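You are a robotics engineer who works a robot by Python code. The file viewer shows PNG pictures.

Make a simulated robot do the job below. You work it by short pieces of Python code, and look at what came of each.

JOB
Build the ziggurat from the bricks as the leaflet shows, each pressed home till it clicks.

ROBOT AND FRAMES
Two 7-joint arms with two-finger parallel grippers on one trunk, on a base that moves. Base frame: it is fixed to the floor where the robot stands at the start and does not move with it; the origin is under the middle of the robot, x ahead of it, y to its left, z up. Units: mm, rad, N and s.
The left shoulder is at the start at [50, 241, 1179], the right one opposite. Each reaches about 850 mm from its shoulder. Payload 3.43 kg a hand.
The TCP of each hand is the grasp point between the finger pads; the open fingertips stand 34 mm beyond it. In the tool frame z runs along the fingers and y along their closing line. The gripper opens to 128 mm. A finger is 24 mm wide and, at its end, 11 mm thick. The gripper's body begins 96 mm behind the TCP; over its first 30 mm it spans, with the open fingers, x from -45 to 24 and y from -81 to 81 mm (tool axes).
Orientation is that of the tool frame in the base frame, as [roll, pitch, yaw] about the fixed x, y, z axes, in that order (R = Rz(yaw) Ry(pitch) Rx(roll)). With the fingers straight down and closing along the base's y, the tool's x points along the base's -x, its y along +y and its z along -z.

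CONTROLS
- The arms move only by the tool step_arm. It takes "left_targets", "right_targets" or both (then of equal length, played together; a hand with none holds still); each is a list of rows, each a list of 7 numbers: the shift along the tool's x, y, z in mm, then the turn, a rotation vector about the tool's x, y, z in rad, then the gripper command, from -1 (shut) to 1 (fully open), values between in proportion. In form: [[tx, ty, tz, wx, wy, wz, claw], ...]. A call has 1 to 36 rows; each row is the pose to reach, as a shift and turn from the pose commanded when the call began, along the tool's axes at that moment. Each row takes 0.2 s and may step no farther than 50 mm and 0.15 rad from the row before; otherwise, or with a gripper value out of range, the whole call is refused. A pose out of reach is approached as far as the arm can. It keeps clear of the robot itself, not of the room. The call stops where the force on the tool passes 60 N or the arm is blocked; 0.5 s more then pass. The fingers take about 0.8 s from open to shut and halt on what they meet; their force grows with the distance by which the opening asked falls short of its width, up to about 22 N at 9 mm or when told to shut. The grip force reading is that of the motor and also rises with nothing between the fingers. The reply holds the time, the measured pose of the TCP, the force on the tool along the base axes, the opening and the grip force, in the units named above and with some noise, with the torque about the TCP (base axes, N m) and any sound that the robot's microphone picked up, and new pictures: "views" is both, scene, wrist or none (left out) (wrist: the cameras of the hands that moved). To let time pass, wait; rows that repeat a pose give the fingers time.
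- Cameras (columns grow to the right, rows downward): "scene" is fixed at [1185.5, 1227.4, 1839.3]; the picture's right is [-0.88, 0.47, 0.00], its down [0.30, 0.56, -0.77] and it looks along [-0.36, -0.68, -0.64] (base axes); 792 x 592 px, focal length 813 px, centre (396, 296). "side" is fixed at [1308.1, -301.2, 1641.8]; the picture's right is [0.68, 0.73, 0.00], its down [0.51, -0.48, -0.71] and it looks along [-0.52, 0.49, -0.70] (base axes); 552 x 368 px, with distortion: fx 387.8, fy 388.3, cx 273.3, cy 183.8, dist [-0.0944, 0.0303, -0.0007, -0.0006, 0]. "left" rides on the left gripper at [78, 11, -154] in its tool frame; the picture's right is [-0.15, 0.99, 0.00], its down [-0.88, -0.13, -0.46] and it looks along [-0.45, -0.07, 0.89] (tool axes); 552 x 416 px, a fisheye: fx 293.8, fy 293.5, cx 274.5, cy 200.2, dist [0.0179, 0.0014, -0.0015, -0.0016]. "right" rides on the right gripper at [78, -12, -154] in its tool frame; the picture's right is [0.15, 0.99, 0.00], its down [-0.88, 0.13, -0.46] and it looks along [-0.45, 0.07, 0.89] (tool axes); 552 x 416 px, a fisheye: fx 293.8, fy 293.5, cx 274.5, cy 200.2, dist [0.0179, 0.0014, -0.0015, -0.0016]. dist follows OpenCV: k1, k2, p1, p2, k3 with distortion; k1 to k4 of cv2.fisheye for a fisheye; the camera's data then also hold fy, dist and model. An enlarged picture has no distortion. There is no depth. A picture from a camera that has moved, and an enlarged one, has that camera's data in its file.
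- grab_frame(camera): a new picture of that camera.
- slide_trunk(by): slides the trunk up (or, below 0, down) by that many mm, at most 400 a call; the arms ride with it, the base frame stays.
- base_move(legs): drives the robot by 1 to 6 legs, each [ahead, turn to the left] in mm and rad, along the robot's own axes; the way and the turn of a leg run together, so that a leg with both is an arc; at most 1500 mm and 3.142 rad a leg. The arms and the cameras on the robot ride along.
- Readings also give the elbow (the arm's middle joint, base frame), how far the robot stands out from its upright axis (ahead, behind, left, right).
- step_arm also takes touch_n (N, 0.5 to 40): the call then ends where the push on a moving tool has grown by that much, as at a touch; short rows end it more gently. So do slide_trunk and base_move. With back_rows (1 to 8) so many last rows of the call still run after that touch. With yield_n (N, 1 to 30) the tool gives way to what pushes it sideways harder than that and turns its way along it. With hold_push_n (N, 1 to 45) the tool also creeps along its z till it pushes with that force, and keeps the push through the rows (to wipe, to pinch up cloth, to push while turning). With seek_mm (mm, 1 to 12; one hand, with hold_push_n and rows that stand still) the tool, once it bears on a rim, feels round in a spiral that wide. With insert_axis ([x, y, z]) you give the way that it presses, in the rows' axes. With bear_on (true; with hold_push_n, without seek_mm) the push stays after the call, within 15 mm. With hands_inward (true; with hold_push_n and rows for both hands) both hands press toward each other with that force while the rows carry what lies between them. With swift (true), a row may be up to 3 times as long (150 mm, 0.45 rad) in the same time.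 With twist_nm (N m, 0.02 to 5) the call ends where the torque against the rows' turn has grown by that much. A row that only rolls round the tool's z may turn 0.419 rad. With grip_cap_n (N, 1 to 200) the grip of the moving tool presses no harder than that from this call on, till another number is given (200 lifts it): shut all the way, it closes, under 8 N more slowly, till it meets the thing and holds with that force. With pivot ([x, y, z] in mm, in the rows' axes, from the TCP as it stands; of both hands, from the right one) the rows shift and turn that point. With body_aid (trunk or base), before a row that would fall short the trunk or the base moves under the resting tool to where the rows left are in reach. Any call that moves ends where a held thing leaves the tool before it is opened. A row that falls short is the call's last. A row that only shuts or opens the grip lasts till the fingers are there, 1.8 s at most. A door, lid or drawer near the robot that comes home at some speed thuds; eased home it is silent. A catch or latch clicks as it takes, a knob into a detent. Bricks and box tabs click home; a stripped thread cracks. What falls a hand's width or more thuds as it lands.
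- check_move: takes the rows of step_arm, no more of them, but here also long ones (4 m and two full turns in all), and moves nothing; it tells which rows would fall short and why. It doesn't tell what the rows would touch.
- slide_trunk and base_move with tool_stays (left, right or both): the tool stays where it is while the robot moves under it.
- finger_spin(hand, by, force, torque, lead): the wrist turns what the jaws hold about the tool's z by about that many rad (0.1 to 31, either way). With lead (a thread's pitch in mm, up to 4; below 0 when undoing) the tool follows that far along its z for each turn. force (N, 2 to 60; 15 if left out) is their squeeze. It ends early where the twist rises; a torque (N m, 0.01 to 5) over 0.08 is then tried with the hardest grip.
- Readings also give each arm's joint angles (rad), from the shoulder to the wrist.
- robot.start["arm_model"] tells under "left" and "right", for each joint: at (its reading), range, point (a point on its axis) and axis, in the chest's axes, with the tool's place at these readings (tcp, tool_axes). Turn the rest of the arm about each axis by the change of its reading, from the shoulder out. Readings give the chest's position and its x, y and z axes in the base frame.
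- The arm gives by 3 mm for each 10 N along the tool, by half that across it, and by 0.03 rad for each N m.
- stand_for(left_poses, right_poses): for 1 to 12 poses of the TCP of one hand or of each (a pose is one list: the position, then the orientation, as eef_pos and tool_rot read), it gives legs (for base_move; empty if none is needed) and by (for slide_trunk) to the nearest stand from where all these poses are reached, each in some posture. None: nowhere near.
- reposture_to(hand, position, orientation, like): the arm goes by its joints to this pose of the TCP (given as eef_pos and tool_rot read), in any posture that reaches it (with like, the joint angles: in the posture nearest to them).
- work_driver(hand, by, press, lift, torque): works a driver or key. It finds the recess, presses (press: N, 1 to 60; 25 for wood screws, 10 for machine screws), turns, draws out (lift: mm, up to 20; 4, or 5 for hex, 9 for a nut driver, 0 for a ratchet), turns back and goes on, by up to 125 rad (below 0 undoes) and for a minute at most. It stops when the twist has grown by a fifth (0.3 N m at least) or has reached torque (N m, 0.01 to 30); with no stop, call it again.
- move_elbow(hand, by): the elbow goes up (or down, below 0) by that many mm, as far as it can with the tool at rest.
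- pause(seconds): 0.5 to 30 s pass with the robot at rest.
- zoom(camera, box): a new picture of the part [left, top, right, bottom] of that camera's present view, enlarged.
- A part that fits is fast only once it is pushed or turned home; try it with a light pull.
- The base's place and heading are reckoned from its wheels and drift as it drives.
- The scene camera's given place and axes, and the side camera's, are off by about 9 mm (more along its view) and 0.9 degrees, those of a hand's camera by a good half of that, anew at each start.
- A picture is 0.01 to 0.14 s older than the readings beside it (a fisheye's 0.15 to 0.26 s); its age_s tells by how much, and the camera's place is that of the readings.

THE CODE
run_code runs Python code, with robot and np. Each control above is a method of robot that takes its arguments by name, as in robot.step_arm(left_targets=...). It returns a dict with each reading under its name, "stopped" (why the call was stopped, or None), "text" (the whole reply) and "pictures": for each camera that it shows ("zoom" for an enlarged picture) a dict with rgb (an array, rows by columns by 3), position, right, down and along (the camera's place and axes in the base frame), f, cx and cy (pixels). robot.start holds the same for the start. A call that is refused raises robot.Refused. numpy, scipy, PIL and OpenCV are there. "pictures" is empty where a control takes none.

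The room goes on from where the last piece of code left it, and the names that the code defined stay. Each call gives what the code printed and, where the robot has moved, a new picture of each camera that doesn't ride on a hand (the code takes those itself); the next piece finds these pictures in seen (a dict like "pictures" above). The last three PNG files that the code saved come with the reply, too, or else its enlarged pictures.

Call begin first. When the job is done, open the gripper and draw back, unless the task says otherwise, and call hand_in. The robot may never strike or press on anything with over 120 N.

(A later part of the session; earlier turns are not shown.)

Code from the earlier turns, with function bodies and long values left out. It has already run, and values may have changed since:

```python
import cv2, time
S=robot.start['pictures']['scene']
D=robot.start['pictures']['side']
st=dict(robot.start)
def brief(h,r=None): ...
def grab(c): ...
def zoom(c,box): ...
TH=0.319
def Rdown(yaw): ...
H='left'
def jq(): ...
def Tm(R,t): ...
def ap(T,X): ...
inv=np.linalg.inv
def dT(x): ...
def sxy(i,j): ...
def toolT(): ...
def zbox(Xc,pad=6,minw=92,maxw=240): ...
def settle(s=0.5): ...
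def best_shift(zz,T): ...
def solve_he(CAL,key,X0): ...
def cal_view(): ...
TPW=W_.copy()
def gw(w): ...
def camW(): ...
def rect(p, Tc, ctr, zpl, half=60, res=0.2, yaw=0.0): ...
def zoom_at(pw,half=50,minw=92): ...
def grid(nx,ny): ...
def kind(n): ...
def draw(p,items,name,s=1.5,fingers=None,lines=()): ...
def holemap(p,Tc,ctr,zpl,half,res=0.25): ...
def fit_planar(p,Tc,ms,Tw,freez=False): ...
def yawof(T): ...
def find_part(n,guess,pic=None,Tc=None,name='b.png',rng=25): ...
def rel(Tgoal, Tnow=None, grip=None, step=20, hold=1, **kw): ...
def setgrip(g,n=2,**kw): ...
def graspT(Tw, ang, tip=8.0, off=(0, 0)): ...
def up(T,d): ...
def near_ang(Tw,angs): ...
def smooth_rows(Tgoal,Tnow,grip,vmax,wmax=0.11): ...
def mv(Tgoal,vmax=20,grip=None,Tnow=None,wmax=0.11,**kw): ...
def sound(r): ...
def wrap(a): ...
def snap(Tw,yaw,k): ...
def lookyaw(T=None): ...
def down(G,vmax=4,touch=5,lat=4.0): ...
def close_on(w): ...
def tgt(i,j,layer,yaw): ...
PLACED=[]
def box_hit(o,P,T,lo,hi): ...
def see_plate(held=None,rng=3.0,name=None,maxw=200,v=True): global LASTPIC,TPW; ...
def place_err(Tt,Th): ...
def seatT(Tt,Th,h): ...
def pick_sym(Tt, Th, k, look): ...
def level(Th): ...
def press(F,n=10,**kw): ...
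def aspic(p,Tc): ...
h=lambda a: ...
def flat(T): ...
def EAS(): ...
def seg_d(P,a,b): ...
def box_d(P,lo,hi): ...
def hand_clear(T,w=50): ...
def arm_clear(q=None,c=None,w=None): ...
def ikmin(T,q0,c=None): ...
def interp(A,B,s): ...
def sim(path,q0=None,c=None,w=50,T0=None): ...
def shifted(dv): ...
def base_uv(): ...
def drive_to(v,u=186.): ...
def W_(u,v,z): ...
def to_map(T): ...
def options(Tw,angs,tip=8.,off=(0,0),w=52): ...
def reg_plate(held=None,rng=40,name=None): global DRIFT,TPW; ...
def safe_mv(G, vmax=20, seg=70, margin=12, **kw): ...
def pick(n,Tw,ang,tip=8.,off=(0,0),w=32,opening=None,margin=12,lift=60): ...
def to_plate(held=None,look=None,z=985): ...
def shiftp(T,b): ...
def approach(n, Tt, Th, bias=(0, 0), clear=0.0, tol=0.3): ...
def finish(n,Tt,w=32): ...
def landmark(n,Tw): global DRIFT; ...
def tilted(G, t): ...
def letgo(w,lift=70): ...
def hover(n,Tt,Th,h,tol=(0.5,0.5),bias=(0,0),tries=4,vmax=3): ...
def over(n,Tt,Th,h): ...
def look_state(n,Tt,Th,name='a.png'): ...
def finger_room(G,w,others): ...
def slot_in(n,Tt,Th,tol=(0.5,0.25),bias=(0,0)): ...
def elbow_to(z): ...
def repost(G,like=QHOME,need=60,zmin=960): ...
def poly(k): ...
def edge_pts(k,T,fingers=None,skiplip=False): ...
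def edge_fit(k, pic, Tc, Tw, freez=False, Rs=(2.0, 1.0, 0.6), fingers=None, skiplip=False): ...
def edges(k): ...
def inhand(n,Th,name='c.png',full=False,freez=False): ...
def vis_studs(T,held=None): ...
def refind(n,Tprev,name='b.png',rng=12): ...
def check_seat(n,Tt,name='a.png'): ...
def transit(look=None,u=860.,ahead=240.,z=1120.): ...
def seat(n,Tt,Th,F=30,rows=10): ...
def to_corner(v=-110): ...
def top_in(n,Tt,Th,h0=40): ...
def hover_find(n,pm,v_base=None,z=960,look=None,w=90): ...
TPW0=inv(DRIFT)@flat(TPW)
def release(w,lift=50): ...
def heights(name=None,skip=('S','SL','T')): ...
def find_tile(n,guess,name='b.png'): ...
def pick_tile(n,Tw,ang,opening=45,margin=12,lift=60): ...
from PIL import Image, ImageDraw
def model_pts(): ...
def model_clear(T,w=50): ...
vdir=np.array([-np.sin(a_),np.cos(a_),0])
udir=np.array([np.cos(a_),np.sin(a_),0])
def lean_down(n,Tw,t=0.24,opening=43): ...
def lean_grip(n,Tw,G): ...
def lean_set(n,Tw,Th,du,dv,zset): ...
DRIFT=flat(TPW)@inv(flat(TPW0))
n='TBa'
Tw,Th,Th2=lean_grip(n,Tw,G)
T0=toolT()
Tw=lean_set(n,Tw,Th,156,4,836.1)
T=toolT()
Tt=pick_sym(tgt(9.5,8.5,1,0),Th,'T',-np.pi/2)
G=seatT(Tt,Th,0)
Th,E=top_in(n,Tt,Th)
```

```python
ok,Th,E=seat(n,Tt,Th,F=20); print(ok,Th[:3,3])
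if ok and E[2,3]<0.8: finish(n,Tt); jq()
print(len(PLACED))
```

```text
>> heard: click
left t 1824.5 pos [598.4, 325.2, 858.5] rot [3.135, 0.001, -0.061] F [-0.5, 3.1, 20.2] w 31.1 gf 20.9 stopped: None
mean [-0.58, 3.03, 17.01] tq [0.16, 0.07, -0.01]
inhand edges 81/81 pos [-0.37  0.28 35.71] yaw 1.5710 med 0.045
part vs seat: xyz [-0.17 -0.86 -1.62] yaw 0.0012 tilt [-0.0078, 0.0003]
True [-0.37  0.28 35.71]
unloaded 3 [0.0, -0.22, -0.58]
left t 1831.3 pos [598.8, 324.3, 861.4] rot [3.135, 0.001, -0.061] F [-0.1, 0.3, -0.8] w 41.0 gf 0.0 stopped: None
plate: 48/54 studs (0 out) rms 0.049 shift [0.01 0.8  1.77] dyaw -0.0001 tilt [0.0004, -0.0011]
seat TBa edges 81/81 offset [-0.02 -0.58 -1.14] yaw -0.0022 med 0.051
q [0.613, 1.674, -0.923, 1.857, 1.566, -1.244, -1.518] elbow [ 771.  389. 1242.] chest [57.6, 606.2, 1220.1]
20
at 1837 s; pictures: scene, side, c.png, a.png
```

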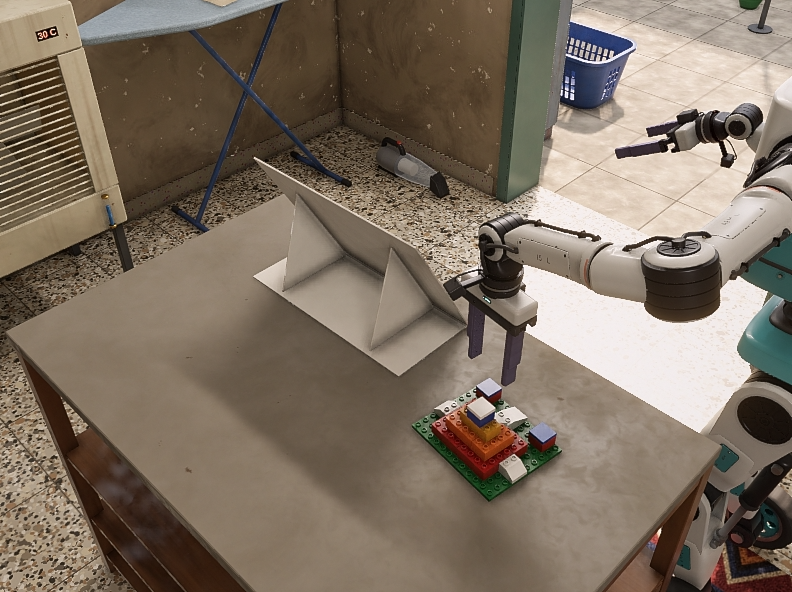

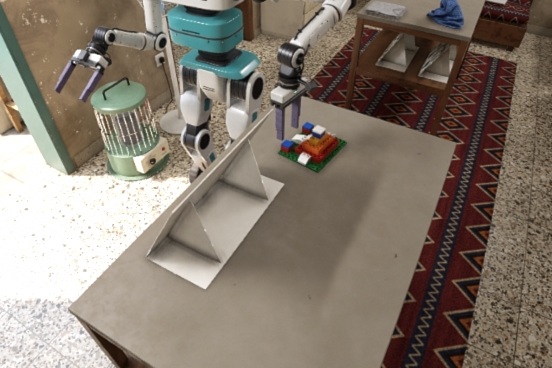

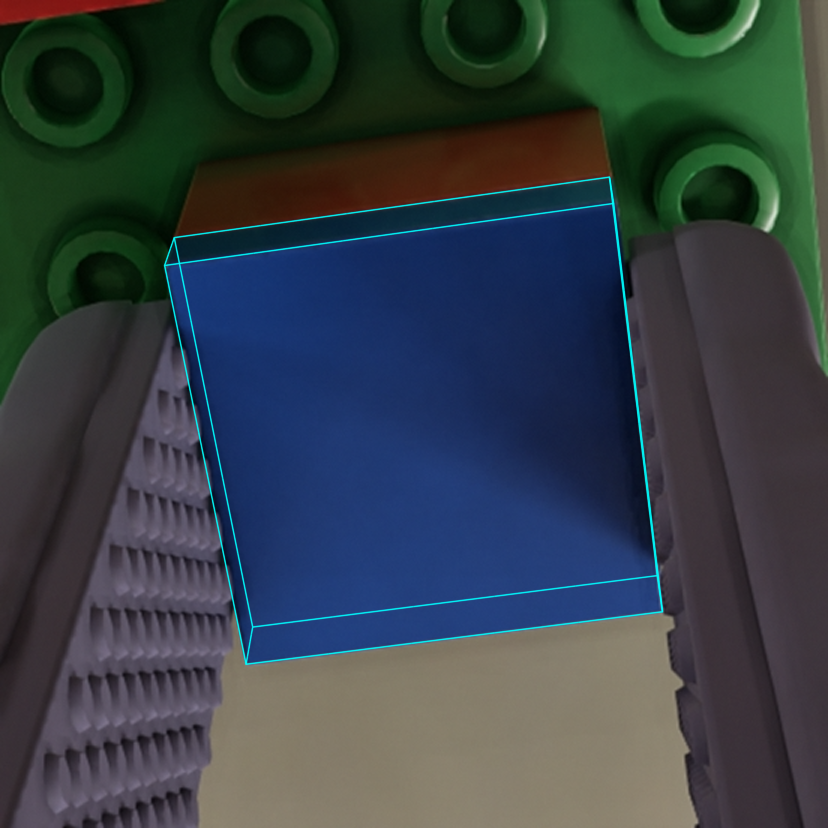

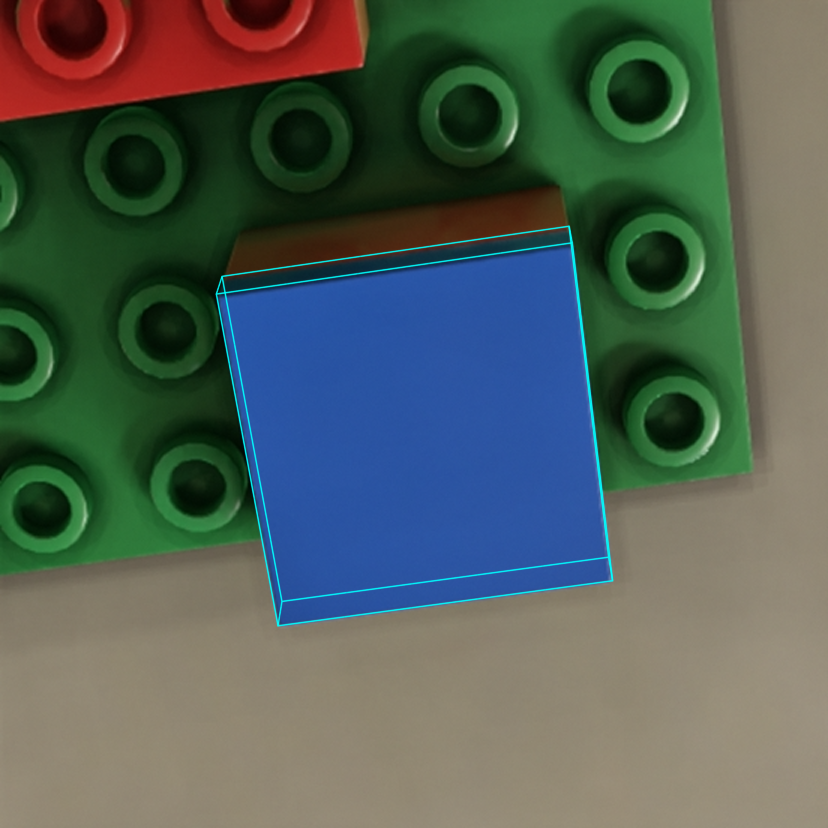

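```python
T=toolT(); safe_mv(Tm(T[:3,:3],[*T[:2,3],985]),15); setgrip(1.0,5)
Rm=Rdown(yawof(TPW)-np.pi/2); safe_mv(Tm(Rm,np.r_[TPW[:2,3],1010]-Rm[:,0]*45),20); settle(); jq(); print(arm_clear())
heights()
T=see_plate(rng=2.5)
cs=np.array([[a*104,b*88,0] for a in(-1,1) for b in(-1,1)])
pic=zoom('left',zbox(ap(T,cs),pad=2,maxw=300)); Image.fromarray(np.asarray(pic['rgb']).astype('uint8')).resize((900,900),Image.LANCZOS).save('a.png')
p=zoom('scene',[402,375,578,507]); Image.fromarray(np.asarray(p['rgb']).astype('uint8')).save('b.png')
p=zoom('side',[267,115,359,177]); im=Image.fromarray(np.asarray(p['rgb']).astype('uint8')); im.resize((im.width*3//2,im.height*3//2),Image.LANCZOS).save('c.png')
```

```text
q [0.744, 1.997, -0.923, 1.955, 1.815, -1.342, -1.696] elbow [ 768.  460. 1309.] chest [57.6, 606.2, 1220.1]
{'upper': 464, 'fore': 221, 'fing': 128, 'body': 131, 'cam': 180, 'wrist': 181}
plate: 83/86 studs (0 out) rms 0.046 shift [ 0.59  0.23 -0.72] dyaw 0.0000 tilt [-0.0001, -0.0012]
R8a sideways misfit of its studs (mm) [0.05, 0.07, 0.07, 0.11, 0.08]
R8b sideways misfit of its studs (mm) [0.1, 0.12, 0.04, 0.03, 0.02]
R8c sideways misfit of its studs (mm) [0.17, 0.15, 0.1, 0.13]
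R8d sideways misfit of its studs (mm) [0.16, 0.11, 0.1, 0.14]
R4a sideways misfit of its studs (mm) [0.04, 0.03]
R4b sideways misfit of its studs (mm) [0.17, 0.2]
O4 sideways misfit of its studs (mm) [0.14, 0.06]
O8a sideways misfit of its studs (mm) [0.02, 0.06, 0.03, 0.03, 0.03, 0.05]
O8b sideways misfit of its studs (mm) [0.13, 0.07, 0.08, 0.1, 0.15, 0.09]
Y8 sideways misfit of its studs (mm) [0.08, 0.09, 0.21, 0.17]
B4 hidden
R4d hidden
R4c hidden
plate: 83/86 studs (0 out) rms 0.049 shift [0.01 0.04 0.01] dyaw 0.0000 tilt [-0.0003, -0.0012]
at 1843 s; pictures: scene, side, a.png, b.png, c.png
```

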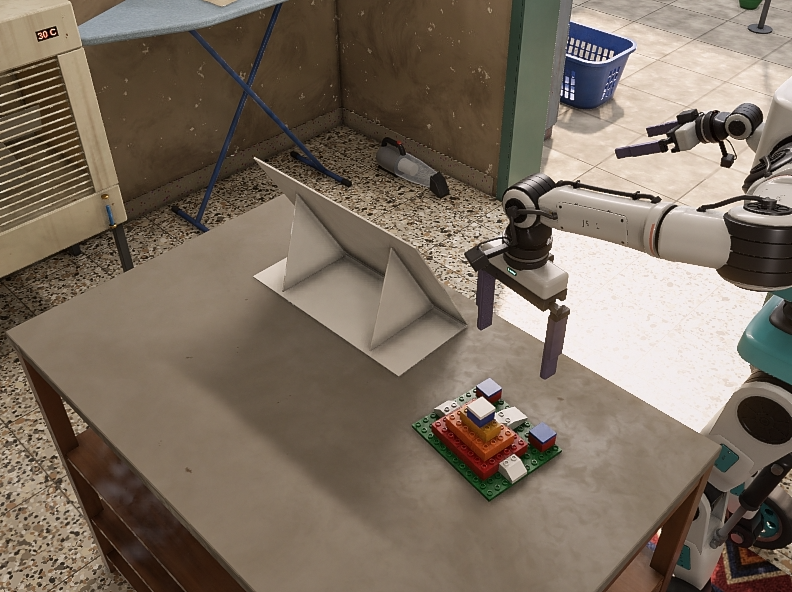

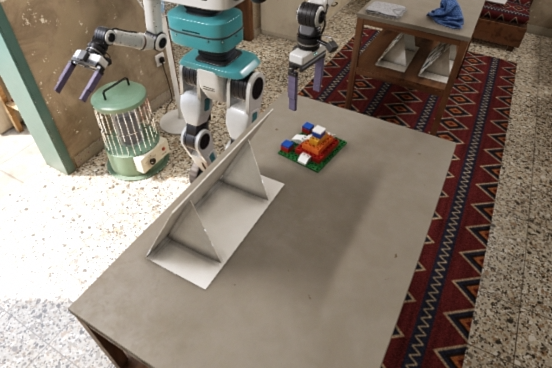

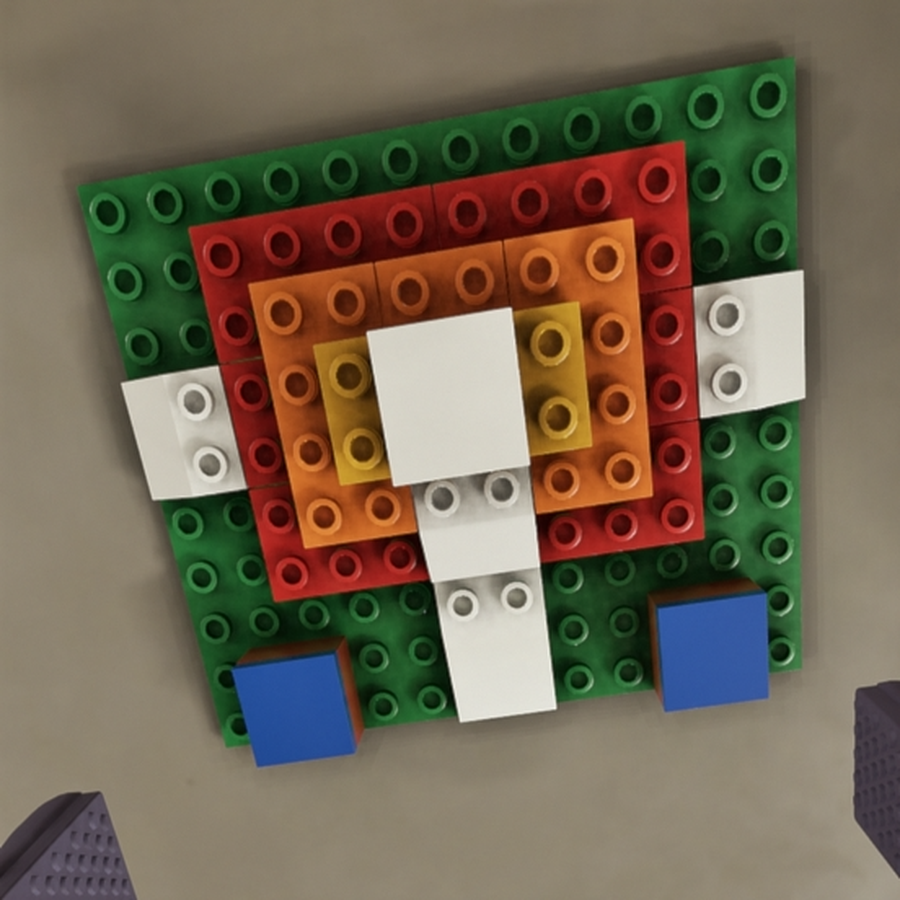

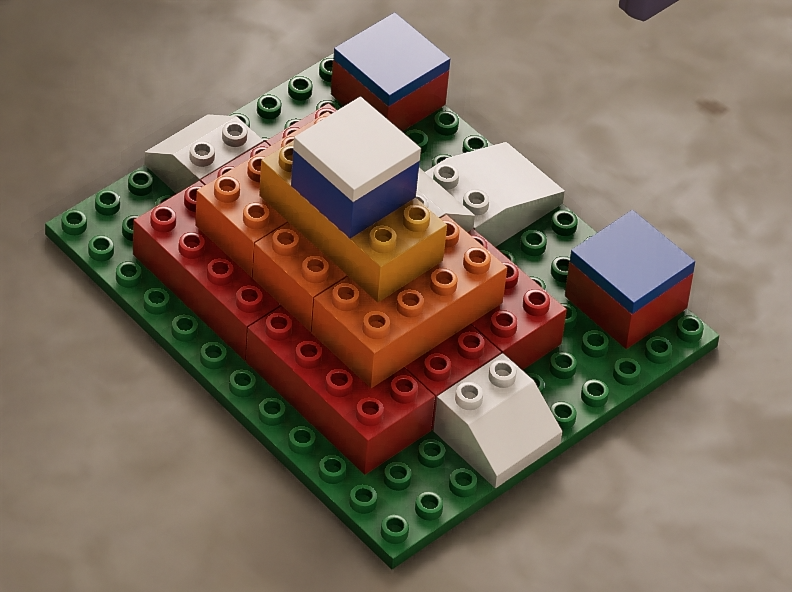

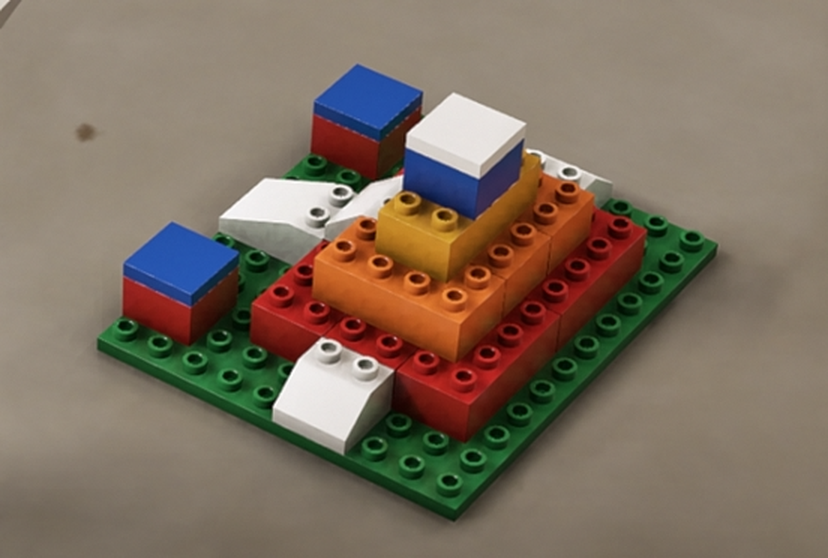

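```python
T=toolT(); G1=Tm(T[:3,:3],[*T[:2,3],1100]); G2=Tm(Rdown(TH-np.pi/2+yawof(DRIFT)),W_(690,330,1130)); print(sim([G1,G2],w=128))
safe_mv(G1,20,margin=40); safe_mv(G2,20,margin=40); r=settle(); jq(); brief(H); print(arm_clear(),model_clear(toolT(),128), st['right_gripper_width'])
s=grab('scene'); d_=grab('side')
A=lambda p:np.asarray(p['rgb']).astype('uint8')
Image.fromarray(np.hstack([A(S),A(s)])).save('a.png'); Image.fromarray(np.hstack([A(D),A(d_)])).resize((1656,552),Image.LANCZOS).save('b.png')
df=np.abs(cv2.GaussianBlur(A(S),(5,5),0).astype(int)-cv2.GaussianBlur(A(s),(5,5),0)).max(2); Image.fromarray(np.clip(df*3,0,255).astype('uint8')).save('c.png')
print('plate moved since start:',(inv(flat(TPW0))@flat(TPW))[:2,3],'(includes wheel drift)')
```

```text
(array([ 0.66,  2.37, -0.67,  2.06,  2.18, -1.43, -0.08]), np.float64(0.2), {'upper': 467, 'fore': 251, 'fing': 128, 'body': 150, 'cam': 201, 'wrist': 205}, array([ 715.,  524., 1398.]))
q [0.728, 2.325, -0.686, 2.065, 2.133, -1.473, -0.051] elbow [ 725.  527. 1382.] chest [57.1, 605.9, 1220.8]
left t 1851.0 pos [582.5, 430.8, 1130.8] rot [-3.141, 0.007, 1.658] F [0.2, 0.5, 0.4] w 128.0 gf 0.0 stopped: None
{'upper': 480, 'fore': 340, 'fing': 246, 'body': 264, 'cam': 335, 'wrist': 292} {'fing': 209, 'body': 338, 'cam': 373} 128.0
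plate moved since start: [121.89   1.23] (includes wheel drift)
at 1851 s; pictures: scene, side, a.png, b.png, c.png
```

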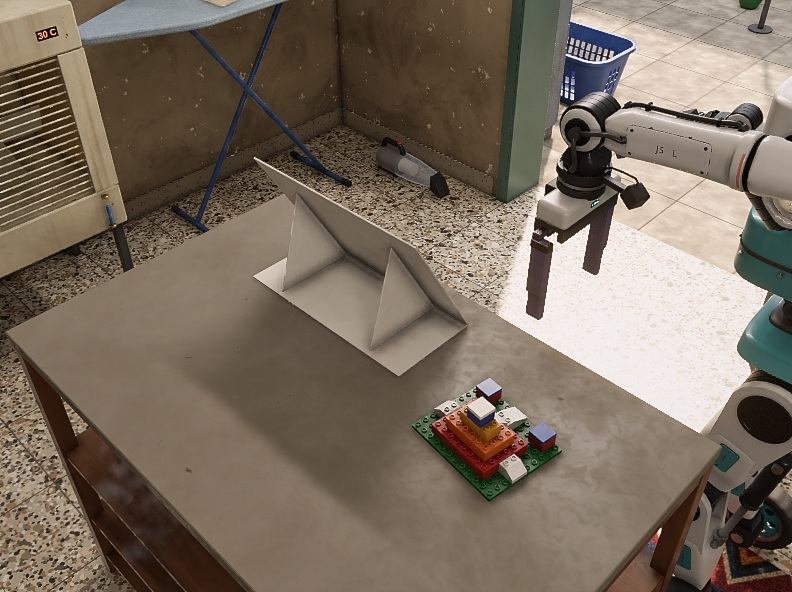

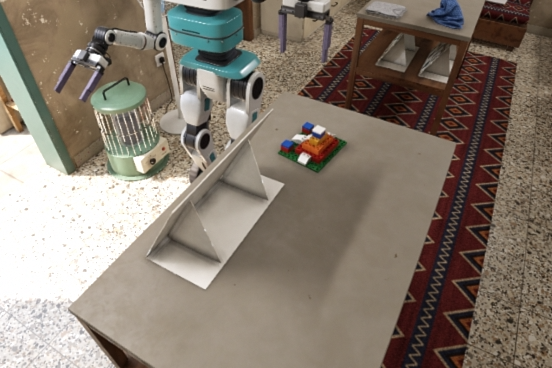

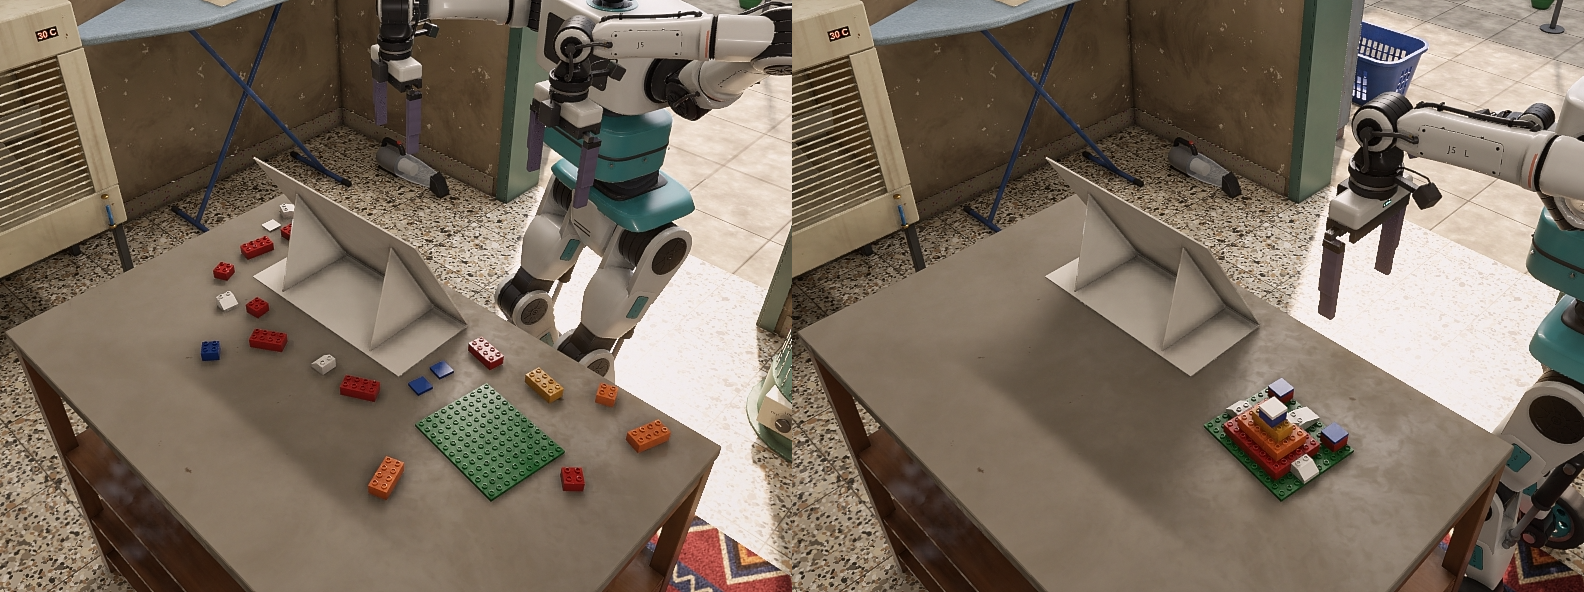

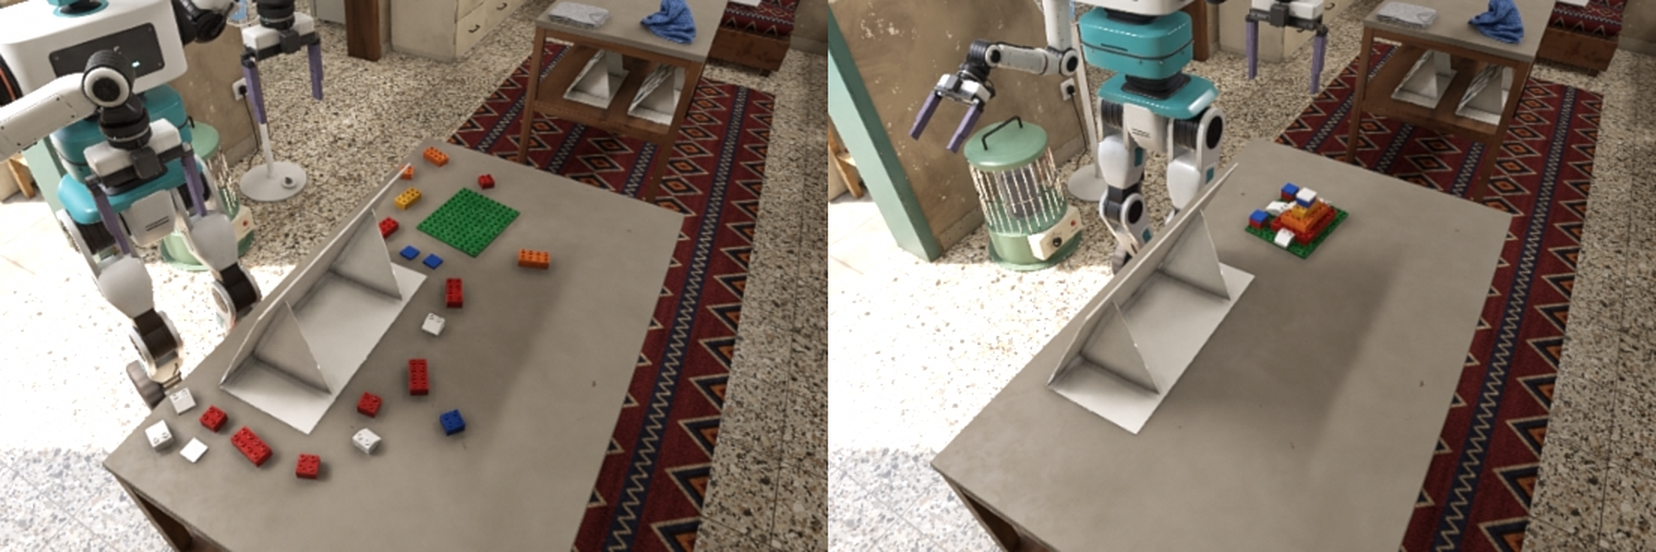

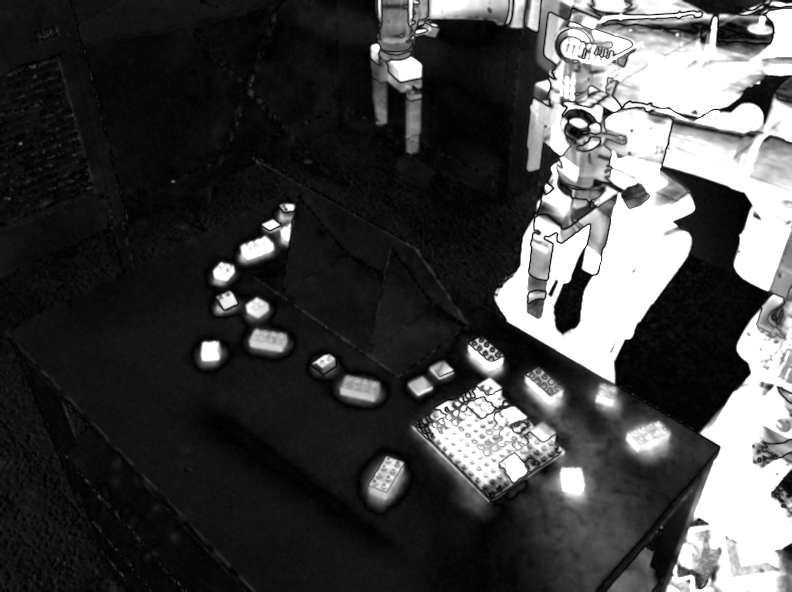

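Request:
hand_in()

```text
Handed in.
```

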